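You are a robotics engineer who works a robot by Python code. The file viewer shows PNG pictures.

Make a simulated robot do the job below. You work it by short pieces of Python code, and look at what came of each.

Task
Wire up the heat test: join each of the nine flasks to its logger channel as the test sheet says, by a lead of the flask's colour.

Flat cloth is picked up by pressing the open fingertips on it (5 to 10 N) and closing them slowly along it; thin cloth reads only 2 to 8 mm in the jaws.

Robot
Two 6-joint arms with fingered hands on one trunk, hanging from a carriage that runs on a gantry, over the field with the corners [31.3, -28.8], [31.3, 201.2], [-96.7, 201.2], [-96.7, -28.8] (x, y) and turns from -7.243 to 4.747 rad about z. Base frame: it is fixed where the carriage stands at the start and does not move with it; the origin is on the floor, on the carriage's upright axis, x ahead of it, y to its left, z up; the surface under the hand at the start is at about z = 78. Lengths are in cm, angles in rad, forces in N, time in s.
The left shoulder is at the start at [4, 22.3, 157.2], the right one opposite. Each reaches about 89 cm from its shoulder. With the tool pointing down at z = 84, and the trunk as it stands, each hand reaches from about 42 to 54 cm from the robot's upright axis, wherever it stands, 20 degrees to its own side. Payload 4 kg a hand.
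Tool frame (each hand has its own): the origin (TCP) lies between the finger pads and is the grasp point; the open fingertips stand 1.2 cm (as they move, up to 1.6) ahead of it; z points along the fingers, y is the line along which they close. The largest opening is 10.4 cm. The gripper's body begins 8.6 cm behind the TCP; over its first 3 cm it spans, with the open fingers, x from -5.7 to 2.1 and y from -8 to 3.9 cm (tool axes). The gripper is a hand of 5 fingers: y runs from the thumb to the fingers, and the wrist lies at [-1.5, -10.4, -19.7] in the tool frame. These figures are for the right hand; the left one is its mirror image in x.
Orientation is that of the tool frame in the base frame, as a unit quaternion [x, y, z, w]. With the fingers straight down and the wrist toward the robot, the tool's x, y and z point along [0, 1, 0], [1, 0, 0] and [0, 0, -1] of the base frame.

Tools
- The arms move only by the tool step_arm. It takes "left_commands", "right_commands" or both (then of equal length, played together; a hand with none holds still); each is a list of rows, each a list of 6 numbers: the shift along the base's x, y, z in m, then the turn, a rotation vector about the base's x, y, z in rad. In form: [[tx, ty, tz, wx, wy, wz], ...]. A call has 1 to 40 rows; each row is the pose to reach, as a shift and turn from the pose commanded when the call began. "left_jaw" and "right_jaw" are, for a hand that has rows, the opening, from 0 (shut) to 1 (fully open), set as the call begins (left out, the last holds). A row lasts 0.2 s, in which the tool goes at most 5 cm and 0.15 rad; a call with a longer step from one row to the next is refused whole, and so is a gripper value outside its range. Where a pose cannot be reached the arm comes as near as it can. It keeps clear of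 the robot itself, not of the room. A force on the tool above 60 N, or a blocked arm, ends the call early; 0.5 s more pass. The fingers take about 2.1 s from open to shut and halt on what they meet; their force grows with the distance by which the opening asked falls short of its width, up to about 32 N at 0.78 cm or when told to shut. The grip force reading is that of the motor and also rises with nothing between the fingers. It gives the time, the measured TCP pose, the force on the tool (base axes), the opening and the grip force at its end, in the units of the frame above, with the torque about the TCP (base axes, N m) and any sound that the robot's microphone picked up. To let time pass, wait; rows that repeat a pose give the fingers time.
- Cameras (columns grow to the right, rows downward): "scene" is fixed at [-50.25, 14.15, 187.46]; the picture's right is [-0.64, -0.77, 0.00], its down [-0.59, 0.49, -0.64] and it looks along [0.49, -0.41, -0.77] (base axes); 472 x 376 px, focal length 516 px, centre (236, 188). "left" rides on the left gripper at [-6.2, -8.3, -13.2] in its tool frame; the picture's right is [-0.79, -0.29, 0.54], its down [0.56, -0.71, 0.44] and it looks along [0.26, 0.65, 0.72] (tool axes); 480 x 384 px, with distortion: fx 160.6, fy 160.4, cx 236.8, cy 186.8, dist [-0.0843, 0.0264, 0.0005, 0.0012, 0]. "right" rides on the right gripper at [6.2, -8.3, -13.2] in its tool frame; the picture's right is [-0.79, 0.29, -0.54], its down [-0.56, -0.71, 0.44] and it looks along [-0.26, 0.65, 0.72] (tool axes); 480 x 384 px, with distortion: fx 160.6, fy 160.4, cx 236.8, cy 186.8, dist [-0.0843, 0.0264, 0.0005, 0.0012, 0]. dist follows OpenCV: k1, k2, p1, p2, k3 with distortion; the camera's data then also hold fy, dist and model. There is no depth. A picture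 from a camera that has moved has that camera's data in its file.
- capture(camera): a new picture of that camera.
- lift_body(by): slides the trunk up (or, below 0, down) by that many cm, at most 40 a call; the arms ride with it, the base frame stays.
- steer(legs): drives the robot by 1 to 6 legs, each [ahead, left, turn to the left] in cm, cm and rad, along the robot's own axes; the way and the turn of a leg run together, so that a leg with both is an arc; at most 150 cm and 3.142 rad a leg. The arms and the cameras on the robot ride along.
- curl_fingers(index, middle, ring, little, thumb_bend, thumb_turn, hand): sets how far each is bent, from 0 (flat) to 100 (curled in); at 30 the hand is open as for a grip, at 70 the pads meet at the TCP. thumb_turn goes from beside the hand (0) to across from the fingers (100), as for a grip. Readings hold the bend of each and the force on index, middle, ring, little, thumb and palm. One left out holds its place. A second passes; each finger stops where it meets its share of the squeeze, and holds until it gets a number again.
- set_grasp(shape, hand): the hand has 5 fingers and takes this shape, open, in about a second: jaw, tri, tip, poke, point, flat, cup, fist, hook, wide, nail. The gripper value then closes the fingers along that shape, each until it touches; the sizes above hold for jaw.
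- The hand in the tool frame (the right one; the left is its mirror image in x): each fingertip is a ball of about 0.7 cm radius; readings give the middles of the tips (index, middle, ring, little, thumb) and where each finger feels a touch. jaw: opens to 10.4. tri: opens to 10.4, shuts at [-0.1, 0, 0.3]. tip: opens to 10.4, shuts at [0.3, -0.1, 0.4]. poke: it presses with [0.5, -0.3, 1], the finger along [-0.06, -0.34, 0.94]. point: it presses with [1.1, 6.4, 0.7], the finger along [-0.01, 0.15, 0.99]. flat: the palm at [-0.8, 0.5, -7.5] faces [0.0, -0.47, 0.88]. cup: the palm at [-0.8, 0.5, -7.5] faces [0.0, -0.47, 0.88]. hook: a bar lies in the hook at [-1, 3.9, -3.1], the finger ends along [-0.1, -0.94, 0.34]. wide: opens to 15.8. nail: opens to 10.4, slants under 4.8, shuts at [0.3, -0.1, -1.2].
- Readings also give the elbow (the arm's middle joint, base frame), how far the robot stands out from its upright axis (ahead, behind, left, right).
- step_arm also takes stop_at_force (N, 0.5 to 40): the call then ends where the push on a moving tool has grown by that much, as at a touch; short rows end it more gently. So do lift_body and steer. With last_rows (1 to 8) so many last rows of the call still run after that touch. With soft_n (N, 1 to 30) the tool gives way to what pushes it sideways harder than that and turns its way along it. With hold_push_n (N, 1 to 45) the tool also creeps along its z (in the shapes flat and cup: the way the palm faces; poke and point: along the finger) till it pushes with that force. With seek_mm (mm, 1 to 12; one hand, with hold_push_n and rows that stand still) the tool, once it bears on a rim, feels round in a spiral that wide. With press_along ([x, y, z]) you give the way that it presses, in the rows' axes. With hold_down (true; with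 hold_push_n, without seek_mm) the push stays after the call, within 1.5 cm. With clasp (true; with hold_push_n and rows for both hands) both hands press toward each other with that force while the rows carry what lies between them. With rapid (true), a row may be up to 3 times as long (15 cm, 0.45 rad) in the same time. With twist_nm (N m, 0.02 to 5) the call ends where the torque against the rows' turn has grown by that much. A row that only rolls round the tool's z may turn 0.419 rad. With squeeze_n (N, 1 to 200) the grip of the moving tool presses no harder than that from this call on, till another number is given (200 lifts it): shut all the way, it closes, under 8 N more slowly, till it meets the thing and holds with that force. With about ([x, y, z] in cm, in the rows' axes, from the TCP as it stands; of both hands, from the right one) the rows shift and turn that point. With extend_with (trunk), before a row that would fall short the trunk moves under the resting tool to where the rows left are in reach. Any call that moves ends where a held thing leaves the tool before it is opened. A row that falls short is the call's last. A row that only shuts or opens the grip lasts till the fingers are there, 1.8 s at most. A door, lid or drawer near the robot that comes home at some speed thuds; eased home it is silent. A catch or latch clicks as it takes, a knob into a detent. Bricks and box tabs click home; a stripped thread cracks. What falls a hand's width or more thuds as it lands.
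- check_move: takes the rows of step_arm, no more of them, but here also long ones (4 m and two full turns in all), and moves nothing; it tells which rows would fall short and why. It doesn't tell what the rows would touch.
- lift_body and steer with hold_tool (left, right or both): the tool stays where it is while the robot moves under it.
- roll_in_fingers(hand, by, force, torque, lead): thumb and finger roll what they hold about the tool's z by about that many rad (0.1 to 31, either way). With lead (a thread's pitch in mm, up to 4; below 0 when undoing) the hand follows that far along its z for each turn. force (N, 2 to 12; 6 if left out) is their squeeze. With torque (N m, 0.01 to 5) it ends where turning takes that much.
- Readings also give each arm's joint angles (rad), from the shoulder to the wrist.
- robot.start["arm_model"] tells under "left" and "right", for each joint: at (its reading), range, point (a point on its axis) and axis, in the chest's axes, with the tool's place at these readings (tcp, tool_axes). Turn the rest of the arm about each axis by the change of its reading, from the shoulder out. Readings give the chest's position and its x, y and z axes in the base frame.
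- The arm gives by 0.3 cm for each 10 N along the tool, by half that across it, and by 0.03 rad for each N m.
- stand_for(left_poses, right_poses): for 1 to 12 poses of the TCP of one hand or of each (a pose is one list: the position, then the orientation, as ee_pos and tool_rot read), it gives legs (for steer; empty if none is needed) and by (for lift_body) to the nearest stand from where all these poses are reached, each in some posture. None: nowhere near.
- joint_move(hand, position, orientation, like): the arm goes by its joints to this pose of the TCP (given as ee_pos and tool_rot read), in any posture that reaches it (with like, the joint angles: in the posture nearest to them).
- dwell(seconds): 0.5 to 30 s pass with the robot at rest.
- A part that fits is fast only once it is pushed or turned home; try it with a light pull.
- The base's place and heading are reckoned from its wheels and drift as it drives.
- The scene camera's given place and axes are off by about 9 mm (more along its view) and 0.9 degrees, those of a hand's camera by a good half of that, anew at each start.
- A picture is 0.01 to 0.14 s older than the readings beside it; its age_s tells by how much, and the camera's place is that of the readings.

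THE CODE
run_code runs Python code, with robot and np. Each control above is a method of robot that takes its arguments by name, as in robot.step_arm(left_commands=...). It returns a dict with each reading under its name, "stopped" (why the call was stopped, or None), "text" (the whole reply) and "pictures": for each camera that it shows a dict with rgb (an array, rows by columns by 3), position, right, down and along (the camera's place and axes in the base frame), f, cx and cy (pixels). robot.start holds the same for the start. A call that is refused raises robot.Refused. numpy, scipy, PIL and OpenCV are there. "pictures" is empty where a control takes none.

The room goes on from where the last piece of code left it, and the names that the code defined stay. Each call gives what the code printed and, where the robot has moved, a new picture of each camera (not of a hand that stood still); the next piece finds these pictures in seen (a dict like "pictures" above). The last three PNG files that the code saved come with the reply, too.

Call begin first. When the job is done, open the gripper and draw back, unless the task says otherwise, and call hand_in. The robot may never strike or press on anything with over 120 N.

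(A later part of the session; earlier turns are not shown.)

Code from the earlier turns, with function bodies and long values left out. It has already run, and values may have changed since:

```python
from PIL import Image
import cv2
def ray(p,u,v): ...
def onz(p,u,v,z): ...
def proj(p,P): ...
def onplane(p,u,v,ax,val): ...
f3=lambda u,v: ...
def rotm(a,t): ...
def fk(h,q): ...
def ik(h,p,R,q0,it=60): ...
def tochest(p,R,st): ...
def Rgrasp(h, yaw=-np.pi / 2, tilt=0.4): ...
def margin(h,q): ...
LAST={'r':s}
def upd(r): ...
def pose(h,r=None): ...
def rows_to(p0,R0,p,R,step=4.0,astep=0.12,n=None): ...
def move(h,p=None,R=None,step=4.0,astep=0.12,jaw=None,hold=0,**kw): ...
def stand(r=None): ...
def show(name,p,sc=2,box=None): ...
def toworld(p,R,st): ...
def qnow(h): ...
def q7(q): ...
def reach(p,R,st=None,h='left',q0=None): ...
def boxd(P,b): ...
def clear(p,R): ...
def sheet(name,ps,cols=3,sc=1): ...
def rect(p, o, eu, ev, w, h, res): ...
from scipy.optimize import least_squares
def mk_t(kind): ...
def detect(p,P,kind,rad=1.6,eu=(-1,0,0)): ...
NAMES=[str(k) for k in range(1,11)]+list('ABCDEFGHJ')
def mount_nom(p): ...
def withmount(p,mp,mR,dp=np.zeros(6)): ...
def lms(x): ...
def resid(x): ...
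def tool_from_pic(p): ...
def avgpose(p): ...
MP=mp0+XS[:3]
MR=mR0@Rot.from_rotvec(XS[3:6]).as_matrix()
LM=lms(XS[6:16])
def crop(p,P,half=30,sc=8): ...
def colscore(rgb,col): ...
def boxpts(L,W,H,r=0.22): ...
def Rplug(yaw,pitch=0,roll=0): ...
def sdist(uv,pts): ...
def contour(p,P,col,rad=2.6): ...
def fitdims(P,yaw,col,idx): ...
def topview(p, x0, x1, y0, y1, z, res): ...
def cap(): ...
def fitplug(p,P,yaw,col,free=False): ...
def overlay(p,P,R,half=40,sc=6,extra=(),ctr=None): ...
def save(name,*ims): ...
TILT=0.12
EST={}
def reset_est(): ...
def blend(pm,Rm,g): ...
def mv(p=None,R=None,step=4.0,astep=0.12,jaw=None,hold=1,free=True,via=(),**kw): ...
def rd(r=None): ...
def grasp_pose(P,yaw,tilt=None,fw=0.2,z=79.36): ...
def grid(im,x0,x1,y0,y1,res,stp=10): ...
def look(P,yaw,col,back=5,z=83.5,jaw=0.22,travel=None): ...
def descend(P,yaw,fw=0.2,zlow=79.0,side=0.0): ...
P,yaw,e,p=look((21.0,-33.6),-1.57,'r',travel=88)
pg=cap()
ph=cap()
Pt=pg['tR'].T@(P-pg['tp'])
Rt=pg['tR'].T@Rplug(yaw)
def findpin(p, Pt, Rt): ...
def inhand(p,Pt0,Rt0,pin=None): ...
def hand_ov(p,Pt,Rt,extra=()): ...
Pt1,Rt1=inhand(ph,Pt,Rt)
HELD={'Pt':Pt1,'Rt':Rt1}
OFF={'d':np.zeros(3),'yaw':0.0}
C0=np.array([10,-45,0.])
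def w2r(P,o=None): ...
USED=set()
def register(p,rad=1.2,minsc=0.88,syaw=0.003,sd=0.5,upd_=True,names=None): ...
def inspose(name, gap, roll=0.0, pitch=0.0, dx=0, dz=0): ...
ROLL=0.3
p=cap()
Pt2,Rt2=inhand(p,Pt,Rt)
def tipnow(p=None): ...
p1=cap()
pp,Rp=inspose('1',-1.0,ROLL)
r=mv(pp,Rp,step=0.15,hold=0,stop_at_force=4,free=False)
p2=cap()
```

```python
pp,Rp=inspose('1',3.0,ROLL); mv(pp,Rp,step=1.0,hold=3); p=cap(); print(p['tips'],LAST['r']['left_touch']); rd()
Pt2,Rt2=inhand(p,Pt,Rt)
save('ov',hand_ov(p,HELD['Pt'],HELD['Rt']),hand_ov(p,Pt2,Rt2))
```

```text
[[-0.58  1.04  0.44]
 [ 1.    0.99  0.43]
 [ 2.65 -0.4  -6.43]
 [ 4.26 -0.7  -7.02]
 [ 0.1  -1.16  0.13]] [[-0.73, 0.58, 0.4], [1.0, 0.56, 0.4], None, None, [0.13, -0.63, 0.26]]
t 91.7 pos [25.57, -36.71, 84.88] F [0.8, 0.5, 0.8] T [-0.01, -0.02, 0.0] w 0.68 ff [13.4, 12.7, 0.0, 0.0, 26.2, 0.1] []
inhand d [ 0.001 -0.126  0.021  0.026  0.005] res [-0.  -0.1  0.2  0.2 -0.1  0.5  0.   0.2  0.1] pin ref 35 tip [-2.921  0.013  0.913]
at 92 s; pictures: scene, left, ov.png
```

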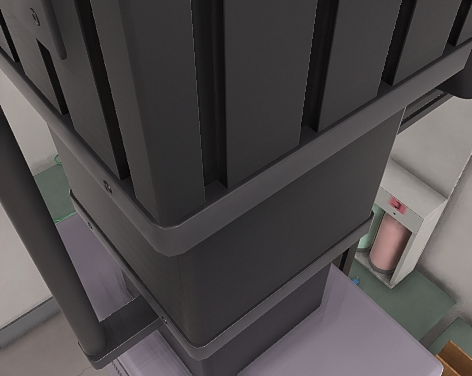

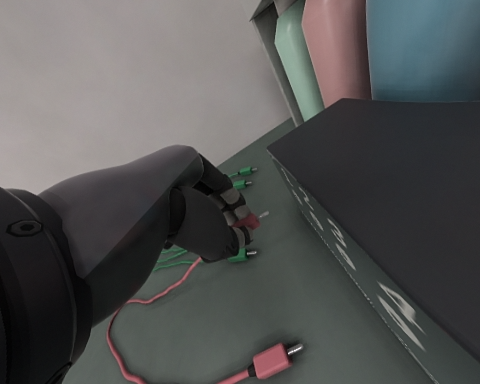

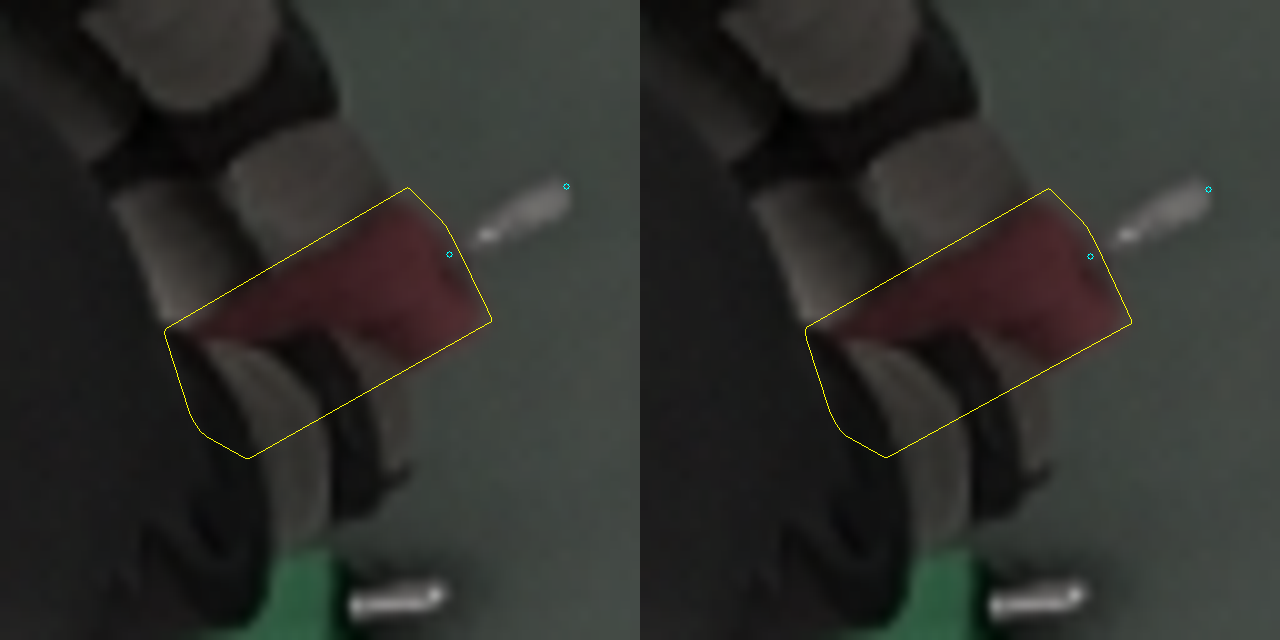

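```python
pp,Rp=inspose('1',0.4,ROLL,dx=0.05); mv(pp,Rp,step=1.2,hold=3); p1=cap(); print('tip-socket',tipnow(p1)-LM['1'])
pp,Rp=inspose('1',-1.0,ROLL,dx=0.05); r=mv(pp,Rp,step=0.15,hold=0,stop_at_force=4,free=False); print('tip-socket',tipnow(cap())-LM['1']); rd()
r=upd(robot.step_arm(left_commands=[[0]*6]*4,hold_push_n=14,seek_mm=4,press_along=[0,-1,0])); reset_est()
print(r['text'].split('right_ee_pos')[0]); print(r['text'].split('chest axes')[1])
p2=cap(); print('tip-socket',tipnow(p2)-LM['1'])
save('ov',hand_ov(p1,HELD['Pt'],HELD['Rt'],[w2r(LM['1'])]),hand_ov(p2,HELD['Pt'],HELD['Rt'],[w2r(LM['1'])]))
```

```text
tip-socket [-0.002  0.579  0.125]
STOPPED: stopped in row 10 (left hand): the force on the tool changed by as much as was asked; the commanded pose now lies on the row's line, as far along as the tool got
tip-socket [ 0.099 -0.465 -0.055]
t 95.4 pos [25.67, -40.26, 84.67] F [-0.2, 0.6, 0.4] T [-0.01, 0.01, -0.04] w 0.68 ff [14.4, 12.3, 0.1, 0.0, 26.8, 0.0] []
STOPPED: stopped in row 4 (left hand): it sank and bears again, or is held from two sides; the commanded pose is now the measured one
time_s: 100.8
left_ee_pos: [25.49, -41.19, 84.88]
left_tool_rot: [0.714, 0.683, 0.083, 0.13]
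left_force: [-0.4, 6.3, 0.3]
left_mean force: [-1.03, 6.13, 1.7]
left_ft_torque: [-0.01, 0.06, -0.01]
left_width: 0.67
left_finger_force: 28.2
left_shape: tri
left_bend: [69.0, 68.0, 100.0, 100.0, 66.0, 100.0]
left_finger forces: [14.1, 13.2, 0.1, 0.0, 27.3, 0.0]
left_fingertips: [[-0.62, 0.94, 0.29], [0.96, 0.88, 0.32], [2.65, -0.4, -6.43], [4.26, -0.7, -7.02], [-0.02, -1.2, 0.16]]
left_touch: [[-0.69, 0.63, 0.25], [0.96, 0.51, 0.31], -, -, [0.1, -0.71, 0.16]]
left_joint angles: [0.195, 0.356, 0.0, 0.895, -0.691, -1.061, 1.845]
left_elbow: [-0.7, -10.52, 111.06]

: [[-0.0069, -1.0, -0.0009], [1.0, -0.0069, -0.0001], [0.0001, -0.0009, 1.0]]
heard: snap
stopped in row 4 (left hand): it sank and bears again, or is held from two sides; the commanded pose is now the measured one
tip-socket [-0.047 -1.413 -0.001]
at 101 s; pictures: scene, left, ov.png
```

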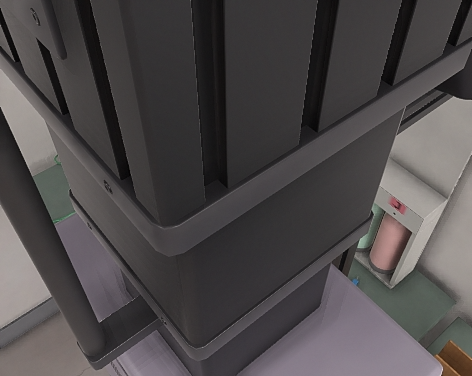

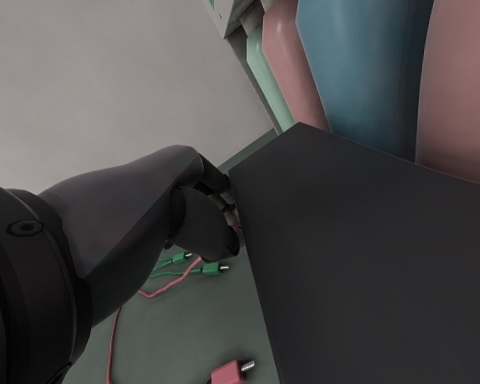

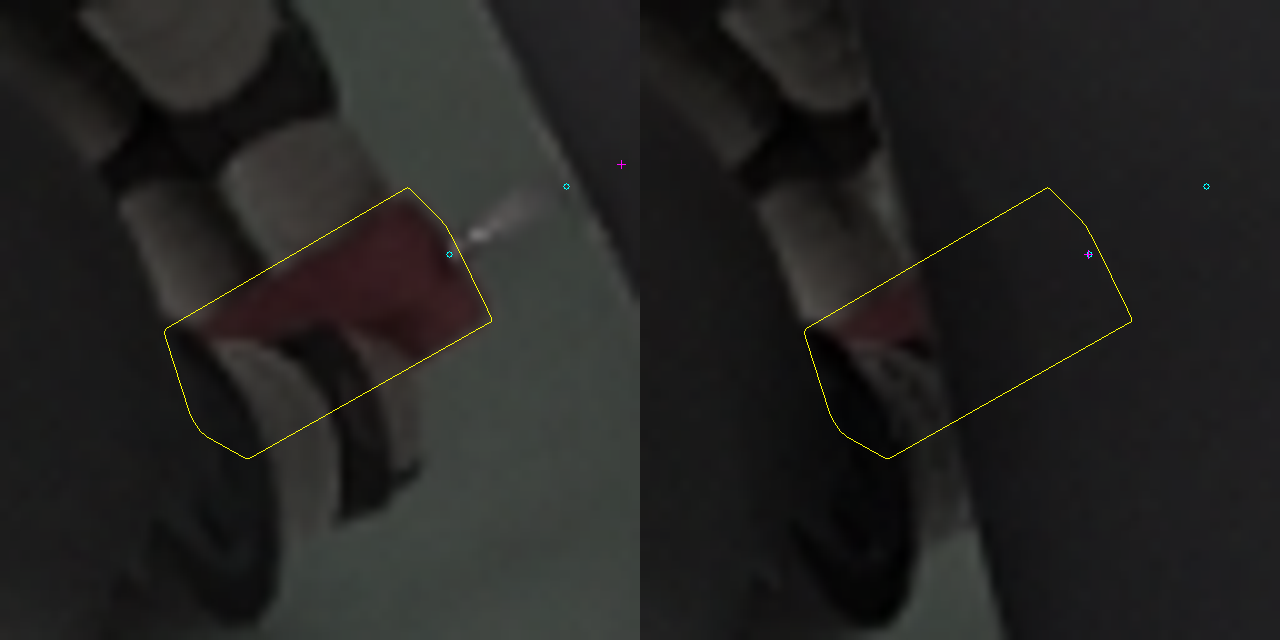

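```python
def mf(): return np.array(LAST['r'].get('left_mean force',LAST['r']['left_force']))
p0=EST['p'].copy(); R0=EST['R'].copy()
for k in range(1,8):
    r=mv(p0+[0,0.06*k,0],R0,hold=4,free=False); print(k,r['left_ee_pos'],mf(),r.get('heard'))
    if mf()[1]<-2.0: break
r=mv(p0+[0,-0.05,0],R0,hold=4,free=False); print(r['left_ee_pos'],mf(),r.get('heard'))
r=mv(p0+[0,0.08,0],R0,hold=2,free=False); print(r['left_ee_pos'],mf())
r=mv(jaw=0.2,hold=3,free=False); rd(); print(r['left_fingertips'])
up=-EST['R'][:,2]
r=mv(EST['p']+up*3.0+[0,0.6,0],step=0.5,hold=1,stop_at_force=5); rd()
r=mv(EST['p']+[0,7,0.5],step=2,hold=2); USED.add('1')
p=cap(); register(p)
save('ov',overlay(p,w2r(LM['1']+[0,1.5,0]),Rplug(-np.pi/2,0,ROLL),40,10))
```

```text
1 [25.5, -41.19, 84.88] [-1.08  5.01  0.06] None
2 [25.51, -41.18, 84.88] [-2.19  4.52  0.41] None
3 [25.49, -41.17, 84.89] [-0.44  3.05 -0.65] None
4 [25.5, -41.16, 84.86] [-1.51  2.42  0.73] None
5 [25.47, -41.15, 84.9] [ 0.08  0.33 -1.48] None
6 [25.48, -41.14, 84.9] [-0.3   0.27 -2.03] None
7 [25.51, -41.11, 84.96] [ 0.26 -2.48 -3.1 ] None
[25.6, -41.27, 84.9] [-1.39  5.59  1.05] None
[25.6, -41.27, 84.91] [-1.4   4.54  0.26]
t 113.2 pos [25.56, -41.29, 84.9] F [1.1, 1.5, 0.7] T [-0.04, -0.02, 0.02] w 2.27 ff [1.7, 0.1, 0.0, 0.1, 0.1, 0.0] []
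[[-0.72, 1.98, 0.44], [1.0, 1.67, 0.37], [2.57, -0.66, -5.54], [4.19, -0.84, -6.12], [-0.05, -1.8, 0.27]]
  off by [ 0.02 -0.45  0.09] 0.006
t 115.0 pos [24.62, -40.74, 87.83] F [0.8, -0.3, -0.2] T [0.01, 0.03, 0.02] w 2.36 ff [0.1, 0.0, 0.0, 0.1, 0.0, 0.0] []
reg ['2', '3', '4', 'A'] d [-0.004 -0.032 -0.034] yaw 0.0017 rms 0.02
at 116 s; pictures: scene, left, ov.png
```

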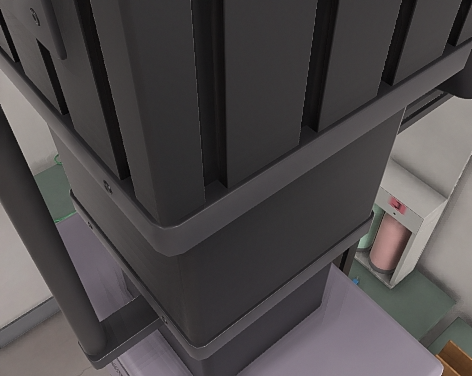

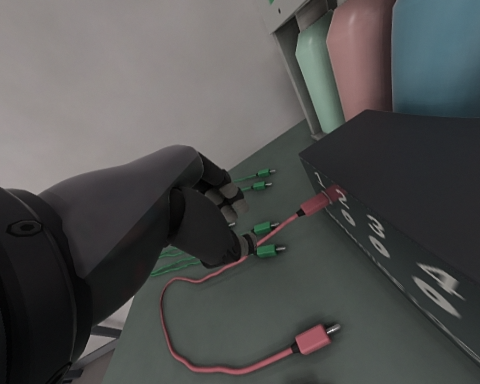

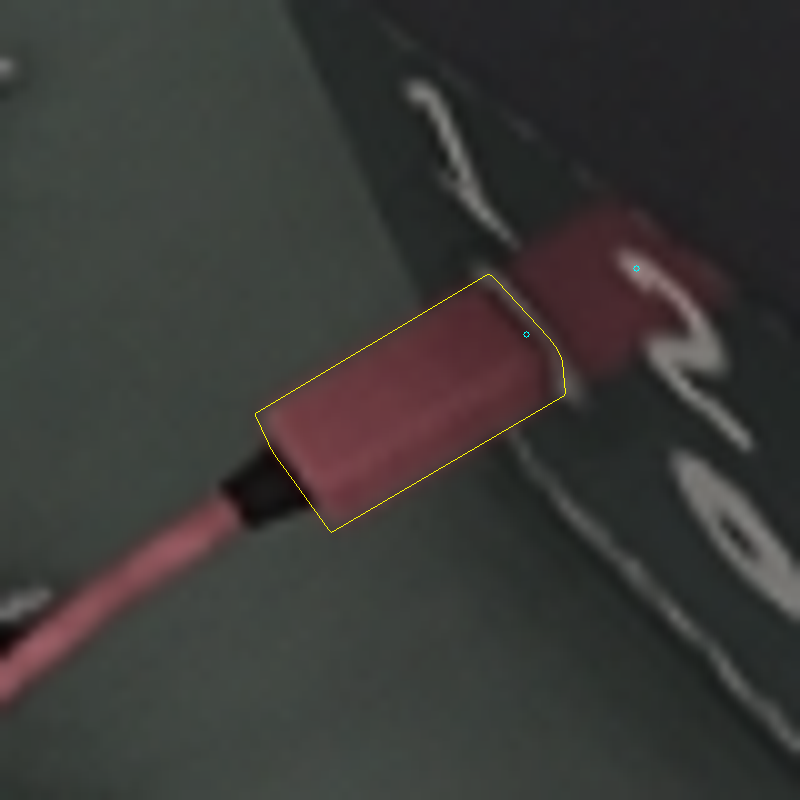

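```python
HM=np.ones((384,480),np.float32)
cv2.fillPoly(HM,[np.array([(0,183),(45,186),(110,160),(175,140),(200,143),(240,178),(256,205),(264,245),(250,264),(212,274),(168,256),(100,330),(70,384),(0,384)],np.int32)],0)
def mosaic(ps,B=(-42,64,-56,8),res=13,z=78.3,name='map'):
    best=None
    for p in ps:
        im=topview(p,*B,z,res); q=dict(p); q['rgb']=HM; m=topview(q,*B,z,res)>0.99
        X,Y=np.meshgrid(B[1]-(np.arange(im.shape[1])+.5)/res,B[2]+(np.arange(im.shape[0])+.5)/res)
        d=np.hypot(X-p['position'][0],Y-p['position'][1]); d[~m]=1e9
        if best is None: best,out=d,im.copy(); out[~m]=0
        else: k=d<best; out[k]=im[k]; best=np.minimum(best,d)
    out=np.clip(out.astype(float)*1.3,0,255).astype(np.uint8)
    Image.fromarray(grid(out,*B,res)).save(name+'.png')
def overview(pts,yaw=-1.57,tilt=-0.1):
    ps=[]
    for P in pts:
        R=Rgrasp('left',yaw,tilt); ok,m,q=reach(P,R)
        if not ok or m<0.08: print('skip',P,m); continue
        mv(P,R,hold=1); ps.append(cap())
    return ps
mv(EST['p']+[0,0,10])
ps=overview([(30,-22,100),(15,-22,100)],tilt=0.1); mosaic(ps,B=(-15,60,-50,5),res=16); sheet('ovw',ps,2,1.7)
```

```text
skip (30, -22, 100) 0.28
at 119 s; pictures: scene, left, map.png, ovw.png
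```

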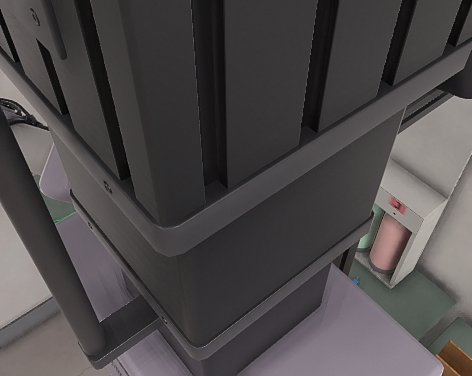

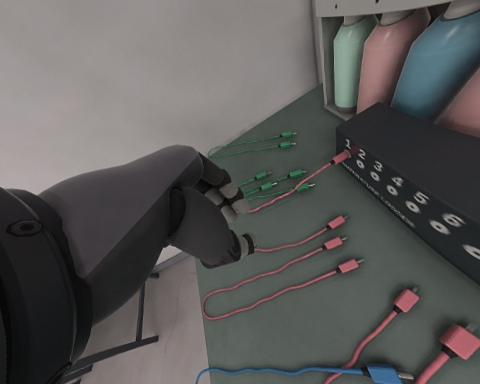

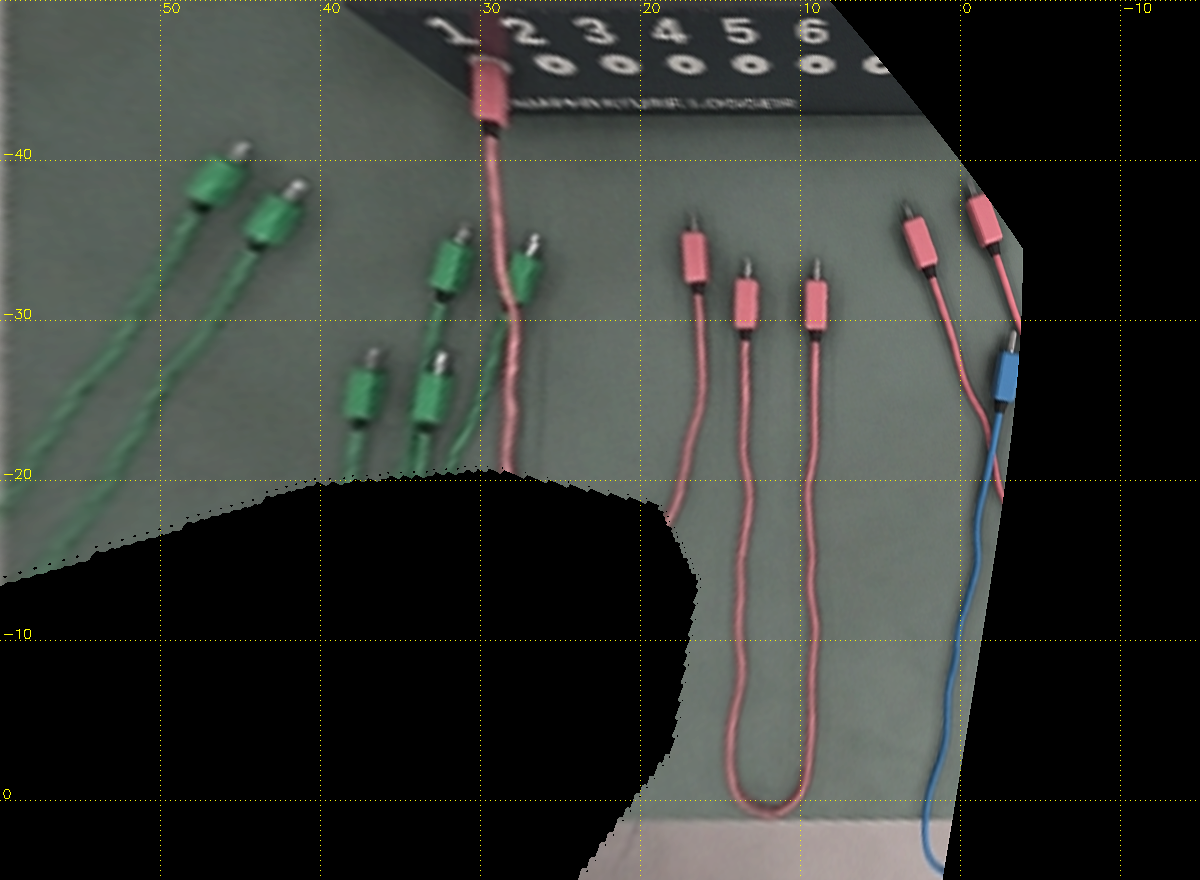

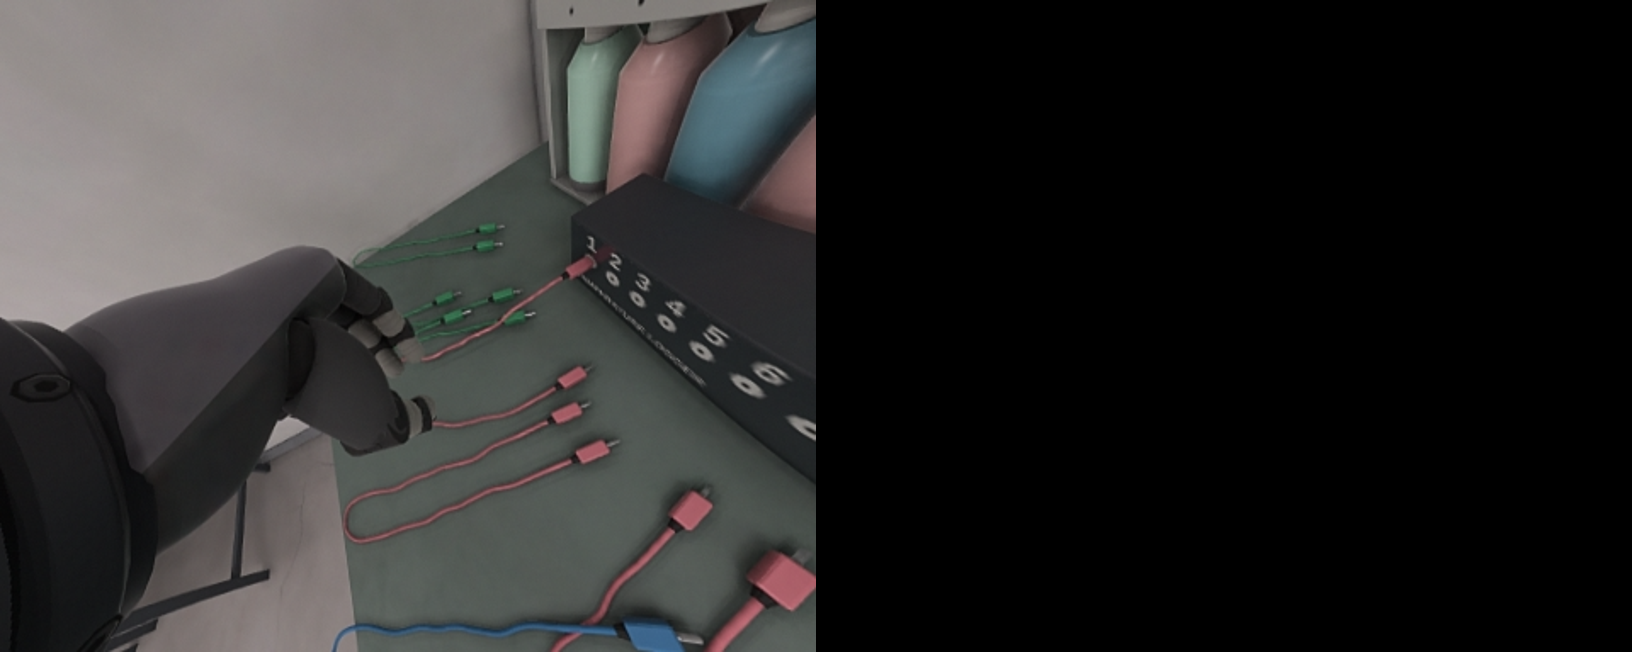

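```python
def settle(p,R,n=2,tol=0.08):
    # bring the measured (averaged) pose onto p
    for k in range(n):
        q=cap(); e=np.array(p)-q['tp']
        if np.linalg.norm(e)<tol: break
        EST['p']=EST['p']-0.8*e*1.0 if np.linalg.norm(EST['p']-p)<0.02 else q['tp']
        mv(p,R,hold=2,free=False)
    return q
def pick(P,yaw,fw=0.2,side=0.0,lift=4.0,sq=26,slide=0.0,go=True):
    g,R=grasp_pose(P,yaw,fw=fw); g=g+R[:,1]*side
    if slide:
        mv(g+[0,0,3.0]+R[:,1]*slide,R,hold=0); mv(g+[0,0,1.35]+R[:,1]*slide,R,step=0.6,hold=0,stop_at_force=3)
        mv(g+[0,0,1.35],R,step=0.5,hold=2,stop_at_force=3)
    else:
        mv(g+[0,0,1.35],R,hold=3,via=[(g+[0,0,2.5],R)])
    q=cap(); e=g-q['tp']; e[2]=0; EST['p']=q['tp']*0.7+EST['p']*0.3
    g2=g.copy(); g2[2]=79.0
    r=mv(g2,R,step=0.2,stop_at_force=2.5,hold=0,via=[(g+[0,0,1.1],R)])
    q=cap(); print('down at',q['tp'],'err',R.T@(q['tp']-g),r.get('left_touch'))
    if not go or q['tp'][2]>79.62:
        print('NOT CLOSED'); save('ov2',overlay(q,P,Rplug(yaw),40,10)); return False
    f=np.array([np.cos(yaw),np.sin(yaw),0]); ea=(g-q['tp'])@f
    if abs(ea)>0.08: mv(EST['p']+f*ea+[0,0,0.03],hold=1,free=False)
    return closeup(P,yaw,lift,sq)
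def closeup(P,yaw,lift=4.0,sq=26):
    r=mv(jaw=0.0,hold=3,free=False,squeeze_n=sq); pg=cap()
    HELD['Pt0']=pg['tR'].T@(P-pg['tp']); HELD['Rt0']=pg['tR'].T@Rplug(yaw)
    r=mv(EST['p']+[0,0,lift],step=0.8,hold=2); ph=cap(); rd(); print(r['left_fingertips'],r.get('left_touch'))
    HELD['Pt'],HELD['Rt']=inhand(ph,HELD['Pt0'],HELD['Rt0']); HELD['z']=pg['tp'][2]
    save('held',hand_ov(ph,HELD['Pt'],HELD['Rt']))
    return 0.55<r['left_width']<0.95 and min(np.array(r['left_finger forces'])[[0,1,4]])>4
def place(xy,yaw,z=83.0,via=()):
    R=Rgrasp('left',yaw,TILT); ok,m,_=reach((xy[0],xy[1],79.4),R); assert ok and m>0.08,(ok,m)
    mv((xy[0],xy[1],z),R,step=2,via=via); mv((xy[0],xy[1],80.2),R,step=1)
    mv((xy[0],xy[1],79.1),R,step=0.2,stop_at_force=2.5,hold=0); rd()
    mv(jaw=0.22,hold=3,free=False); mv(EST['p']+[0,0,4],step=1)
print(reach((21.5,-15,79.4),Rgrasp('left',-1.57,TILT)))
P,yaw,e,p=look((16.7,-33.6),-1.57,'r',travel=90)
ok=pick(P,yaw); print(ok)
```

```text
(np.True_, np.float64(0.51), array([-0.644,  0.533,  1.524, -0.28 , -0.946,  2.114]))
plug [ 16.357 -33.821  78.7  ] -1.511 (0.12, 0.9)
STOPPED: stopped in row 10 (left hand): the force on the tool changed by as much as was asked; the commanded pose now lies on the row's line, as far along as the tool got
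down at [ 16.561 -33.628  79.212] err [-0.001  0.155  0.149] [None, [1.41, 1.45, 1.08], None, None, None]
t 129.5 pos [16.65, -33.75, 83.07] F [-0.2, 0.4, -0.5] T [-0.01, 0.01, 0.01] w 0.79 ff [12.8, 11.0, 0.1, 0.1, 23.8, 0.0] []
[[-0.62, 0.98, 0.37], [1.0, 0.94, 0.31], [2.79, -0.49, -6.62], [4.31, -0.79, -7.03], [-0.08, -1.19, 0.28]] [[-0.58, 0.65, 0.31], [0.97, 0.5, 0.29], None, None, [0.02, -0.74, 0.17]]
inhand d [-0.032  0.106  0.014  0.021  0.004] res [ 0.1  0.   0.1  0.1 -0.1  0.4 -0.2  0.1  0.1] pin ref 35 tip [-2.836 -0.048  0.891]
True
at 130 s; pictures: scene, left, ov.png, held.png
```

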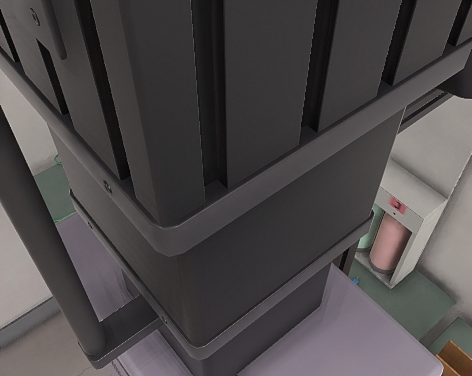

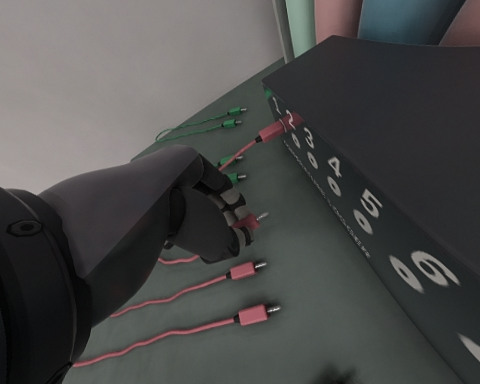

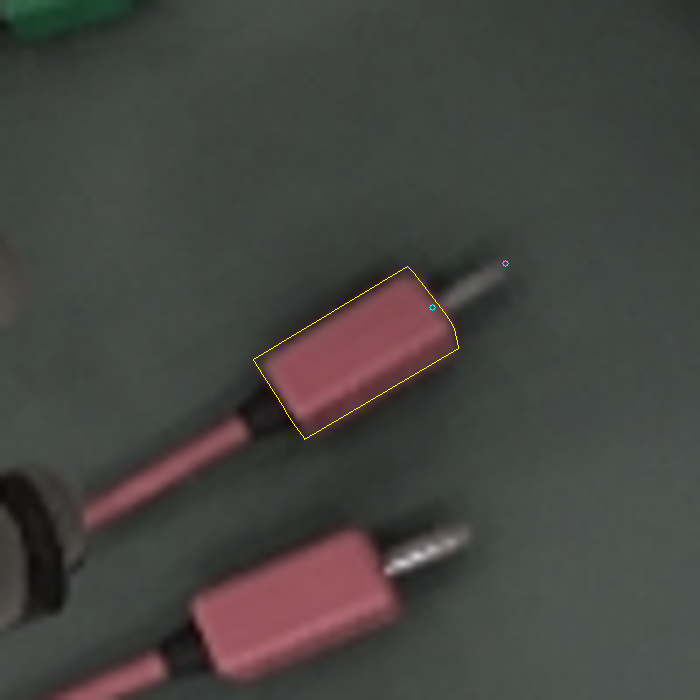

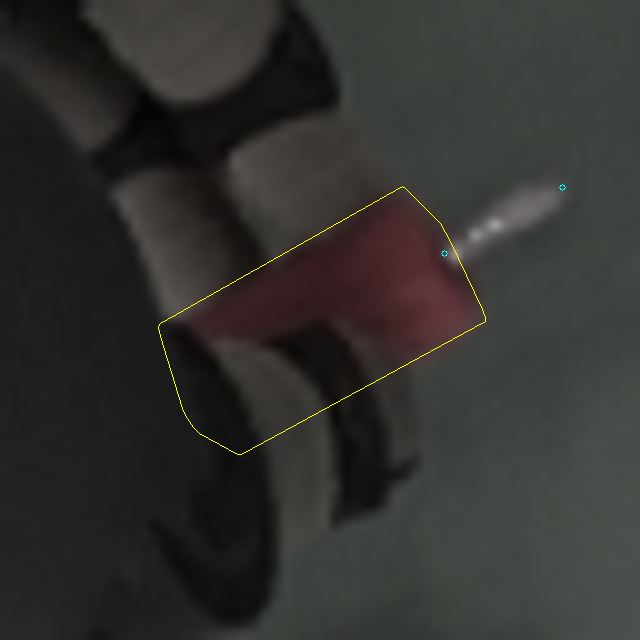

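```python
place((21,-15),-1.57,z=82.5,via=[((17,-24,83),None)])
mv(EST['p']+[0,0,10])
ps=overview([(20,-5,96),(12,-22,100)],tilt=0.1); mosaic(ps,B=(-15,60,-50,8),res=16); sheet('ovw',ps,2,1.7)
```

```text
t 134.8 pos [21.01, -15.06, 79.31] F [-1.0, -0.2, -0.1] T [0.02, -0.02, -0.02] w 0.78 ff [12.9, 11.5, 0.0, 0.0, 24.3, 0.0] []
  off by [-0.07  0.03 -0.87] 0.001
skip (20, -5, 96) 0.14
skip (12, -22, 100) 0.0
Traceback (most recent call last):
  File "code30", line 4, in <module>
    ps=overview([(20,-5,96),(12,-22,100)],tilt=0.1); mosaic(ps,B=(-15,60,-50,8),res=16); sheet('ovw',ps,2,1.7)
                                                     ~~~~~~^^^^^^^^^^^^^^^^^^^^^^^^^^^^
  File "code28", line 12, in mosaic
    out=np.clip(out.astype(float)*1.3,0,255).astype(np.uint8)
                ^^^
UnboundLocalError: cannot access local variable 'out' where it is not associated with a value
at 139 s; pictures: scene, left
```

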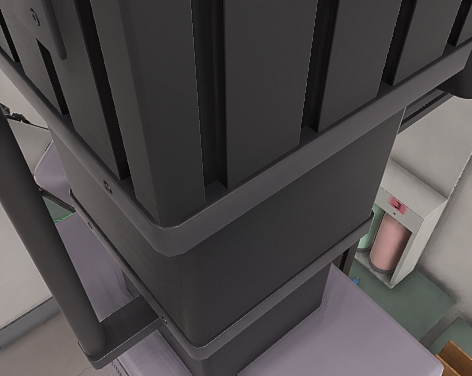

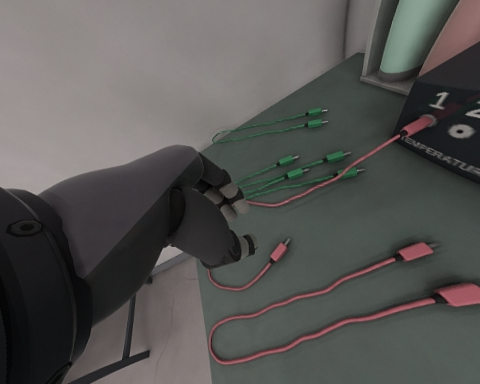

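```python
print(qnow('left'),pose('left')[0],stand()); print(LAST['r']['text'].split('chest axes')[1])
p=cap(); mosaic([p],B=(-5,60,-45,8),res=16)
for P_ in [(20,-5,96),(12,-22,100),(15,-22,95)]: print(reach(P_,Rgrasp('left',-1.57,.1)))
```

```text
[-1.18   1.19   2.049 -0.028 -1.175  2.697] [ 20.99 -15.03  92.37] (-35.2, 2.87, -1.578, 142.23)
: [[-0.0066, -1.0, 0.0], [1.0, -0.0066, 0.0002], [-0.0002, 0.0, 1.0]]
(np.False_, np.float64(0.14), array([-1.013,  0.911,  2.327, -0.281, -1.215,  2.602]))
(np.False_, np.float64(0.0), array([-1.152,  1.645,  2.391,  0.285, -1.477,  3.   ]))
(np.True_, np.float64(0.38), array([-0.656,  0.69 ,  2.13 , -0.093, -1.552,  2.033]))
at 139 s; pictures: map.png
```

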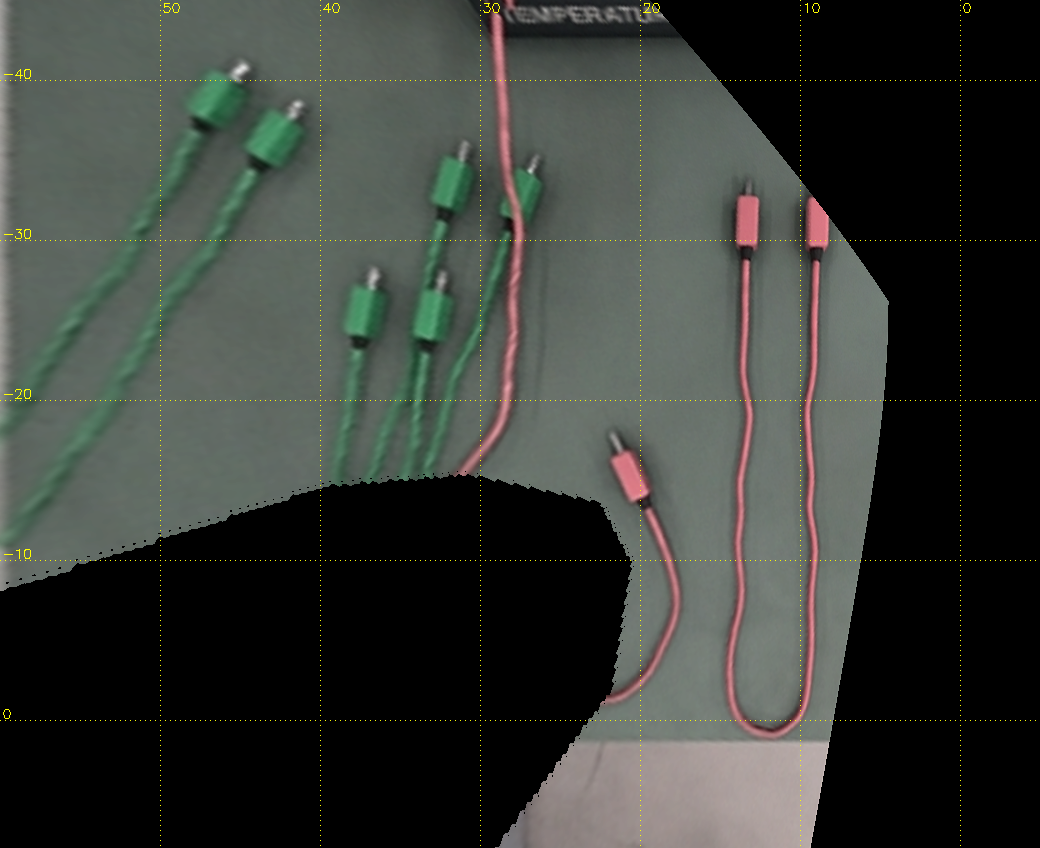

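```python
mv((18,-18,87),step=2); print(qnow('left'))
P,yaw,e,p=look((13.16,-30.9),-1.59,'r'); print(qnow('left'))
ok=pick(P,yaw,fw=0.28); print(ok)
def approach(name,roll,via=(),gap=6.5,rad=1.2):
    pp,Rp=inspose(name,gap,roll)
    for g_ in (gap,-1.4):
        ok,m,_=reach(*inspose(name,g_,roll)); assert ok and m>0.1,(ok,m)
    mv(pp,Rp,step=2.5,hold=3,via=via); p=cap(); o=register(p,rad=rad); rd()
    save('app',hand_ov(p,HELD['Pt'],HELD['Rt'])); return p
if ok: p=approach('2',0.3,via=[((16,-31,85),None)])
```

```text
[-0.71   0.604  1.868 -0.206 -1.241  2.084]
plug [ 13.342 -30.926  78.7  ] -1.611 (0.07, 0.93)
[-0.391  0.325  1.67  -0.377 -1.258  1.852]
STOPPED: stopped in row 10 (left hand): the force on the tool changed by as much as was asked; the commanded pose now lies on the row's line, as far along as the tool got
down at [ 13.673 -30.726  79.255] err [-0.053  0.262  0.112] [None, [1.39, 1.49, 1.11], None, None, None]
t 149.2 pos [13.48, -30.6, 83.38] F [0.2, 0.3, 0.1] T [-0.03, 0.02, -0.02] w 0.81 ff [13.3, 10.2, 0.1, 0.0, 23.4, 0.0] []
[[-0.56, 0.98, 0.43], [1.01, 1.07, 0.25], [2.7, -0.53, -6.46], [4.26, -0.84, -6.94], [0.02, -1.05, 0.16]] [[-0.57, 0.59, 0.45], [1.0, 0.61, 0.3], None, None, [-0.09, -0.7, 0.13]]
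inhand d [-0.046  0.064  0.021 -0.022  0.008] res [ 0.2  0.3 -0.1  0.2  0.8 -0.5 -0.3  0.2  0.2] pin ref 35 tip [-2.982 -0.069  0.866]
True
reg ['2', '3', '4'] d [ 0.045 -0.075  0.012] yaw 0.0004 rms 0.04
t 151.1 pos [22.03, -33.3, 84.66] F [0.1, 1.2, -0.7] T [-0.01, 0.01, 0.01] w 0.81 ff [13.2, 10.2, 0.0, 0.0, 23.3, 0.0] []
at 151 s; pictures: scene, left, ov.png, held.png, app.png
```

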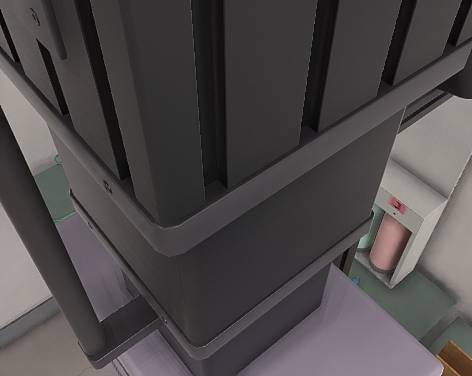

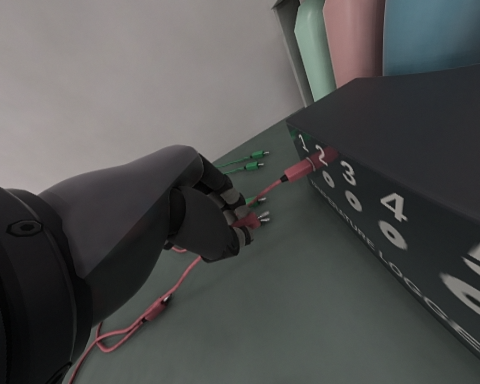

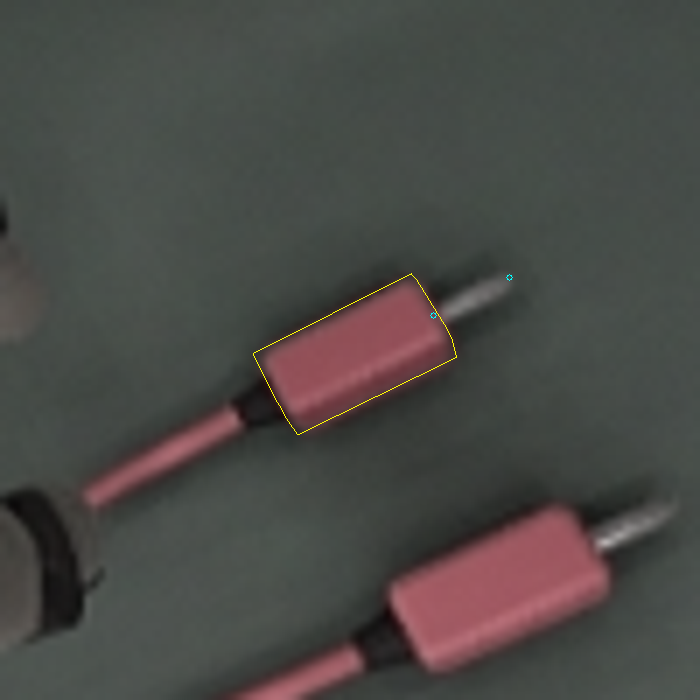

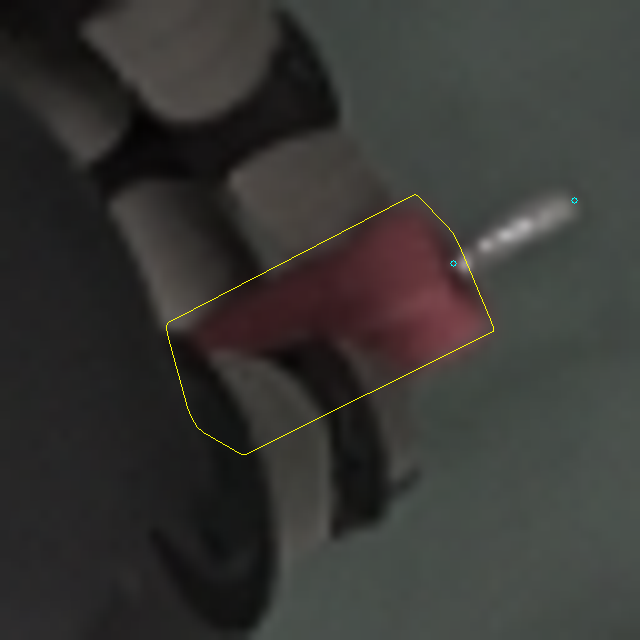

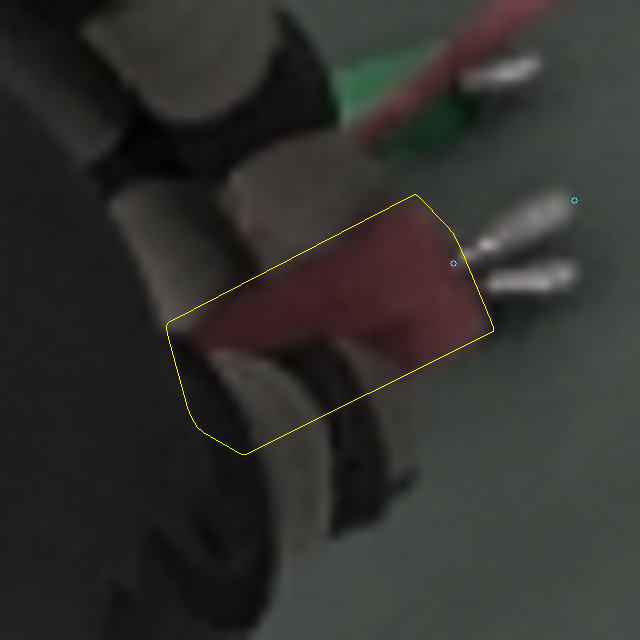

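```python
def insert(name,roll,push=14,dx=0,dz=0):
    pp,Rp=inspose(name,0.6,roll,dx=dx,dz=dz); r=mv(pp,Rp,step=1.0,hold=0,stop_at_force=4)
    if r['stopped']: rd(); print(r.get('left_touch')); return False
    mv(pp,Rp,hold=3); p1=cap(); e=tipnow(p1)-LM[name]; print('tip-socket',e)
    EST['p']=0.5*EST['p']+0.5*p1['tp']
    pp,Rp=inspose(name,-1.2,roll,dx=dx,dz=dz)
    r=mv(pp,Rp,step=0.15,hold=0,stop_at_force=4,free=False,via=[(inspose(name,0.3,roll,dx=dx,dz=dz)[0],Rp)]); e=tipnow(cap())-LM[name]; print('touch at',e,r.get('left_touch')); h0=r.get('heard')
    if e[1]>0.25: print('early contact'); return False
    ax=[float(v) for v in rotm([0,0,1],OFF['yaw'])@[0,-1,0]]
    r=upd(robot.step_arm(left_commands=[[0]*6]*4,hold_push_n=push,seek_mm=4,press_along=ax)); reset_est()
    p2=cap(); e=tipnow(p2)-LM[name]; print('end at',e,'heard',h0,r.get('heard'),[l for l in r['text'].split('\n') if 'heard' in l],mf()); rd()
    return e[1]<-1.2 and ('snap' in r['text'] or 'snap' in str(h0))
def release(name,roll,jaw=0.19,pull=True):
    p0=EST['p'].copy(); R0=EST['R'].copy(); F=mf()[1]; d=0
    if pull:
        for k in range(5):
            d+=max(0.06,(F+2.2)*0.04); r=mv(p0+[0,d,0],R0,hold=4,free=False); EST['p'],EST['R']=p0+[0,d,0],R0; F=mf()[1]
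            if F<-1.7: break
        print('pull',round(F,1),'moved',(pose('left')[0]-p0).round(2),r.get('heard'))
        r=mv(p0+[0,-0.1,0],R0,hold=3,free=False); EST['p'],EST['R']=p0+[0,-0.1,0],R0; F=mf()[1]; d=-0.1; print('press',round(F,1),r.get('heard'))
    d+=max(F-0.5,0)*0.04; r=mv(p0+[0,d,0],R0,hold=2,free=False)
    r=mv(jaw=jaw,hold=3,free=False); reset_est(); rd()
    up=-EST['R'][:,2]
    r=mv(EST['p']+up*3.0+[0,0.9,0],step=0.5,hold=1,stop_at_force=4,via=[(EST['p']+[0,0.35,0.1],None)])
    if r['stopped']: rd(); return False
    r=mv(EST['p']+[0,8,0.8],step=2,hold=2,stop_at_force=4); USED.add(name)
    p=cap(); register(p)
    save('seat',overlay(p,w2r(LM[name]+[0,1.5,0]),Rplug(-np.pi/2+OFF['yaw'],0,roll),40,8)); return True
ok=insert('2',0.3); print(ok)
if ok: release('2',0.3)
```

```text
tip-socket [0.023 0.46  0.071]
STOPPED: stopped in row 8 (left hand): the force on the tool changed by as much as was asked; the commanded pose now lies on the row's line, as far along as the tool got
touch at [-0.121 -0.001 -0.254] [[-0.76, 0.74, 0.37], [1.07, 0.64, 0.29], None, None, [0.01, -0.68, 0.17]]
STOPPED: stopped in row 4 (left hand): it sank and bears again, or is held from two sides; the commanded pose is now the measured one
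end at [-0.095 -1.442 -0.048] heard None snap ['heard: snap'] [0.15 6.22 0.82]
t 161.5 pos [22.11, -41.27, 84.72] F [-0.2, 6.4, -0.3] T [0.01, 0.05, -0.06] w 0.72 ff [13.0, 11.3, 0.1, 0.1, 24.4, 0.1] [('heard', 'snap')]
True
pull -2.2 moved [0.   0.24 0.13] None
press 6.4 None
t 168.3 pos [22.08, -41.32, 84.74] F [-0.9, 0.0, 0.0] T [-0.02, -0.03, -0.02] w 2.02 ff [0.2, 0.0, 0.0, 0.0, 0.0, 0.1] []
reg ['3', '4', 'A'] d [-0.05   0.074 -0.028] yaw 0.0001 rms 0.03
at 174 s; pictures: scene, left, seat.png
```

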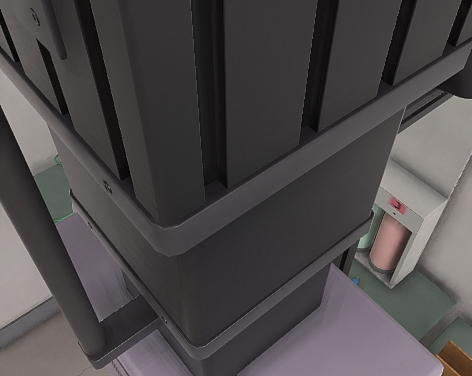

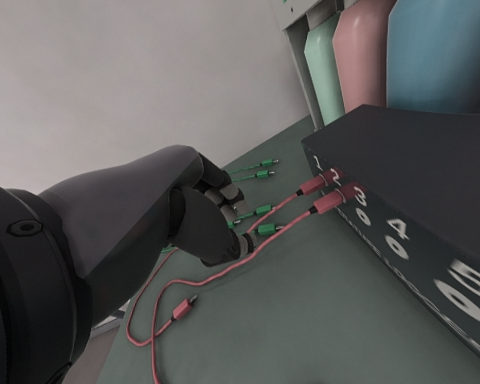

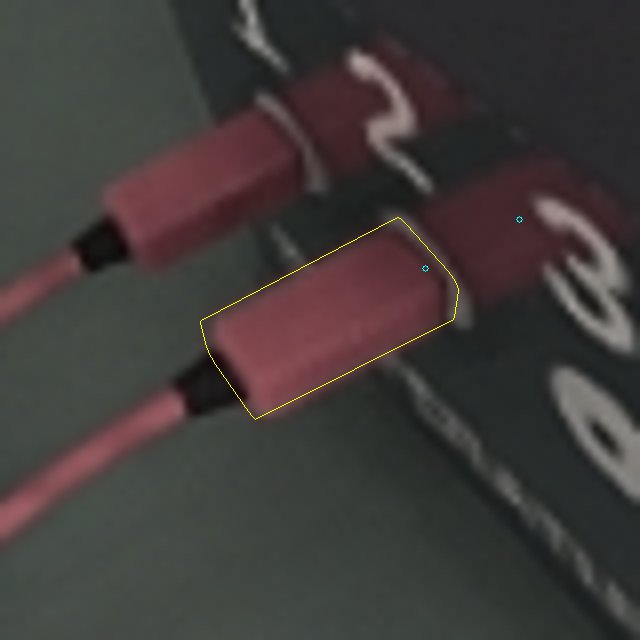

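```python
def goto(x=None,y=None):
    st=stand(); dx=0 if x is None else x-st[0]; dy=0 if y is None else y-st[1]; h=st[2]
    a=dx*np.cos(h)+dy*np.sin(h); l=-dx*np.sin(h)+dy*np.cos(h)
    r=upd(robot.steer(legs=[[float(a),float(l),0.0]])); reset_est(); print('stand',stand())
mv(EST['p']+[0,0,7])
goto(x=-46)
mv((5,-30,93),Rgrasp('left',-1.8,0.3),hold=2); p=cap(); register(p,rad=1.5,syaw=0.01,sd=1); ps=[p]
ps+=overview([(2,-22,90),(-6,-24,90)],tilt=0.1); mosaic(ps[1:],B=(-25,30,-50,-5),res=22); sheet('ovw',ps,3,1.3)
```

```text
stand (-45.96, 2.83, -1.583, 142.07)
reg ['3', '4', '5', '6', '7', '8', '9', '10', 'A', 'B', 'C', 'D', 'E'] d [-0.001 -0.01   0.063] yaw -0.0009 rms 0.05
at 181 s; pictures: scene, right, left, map.png, ovw.png
```

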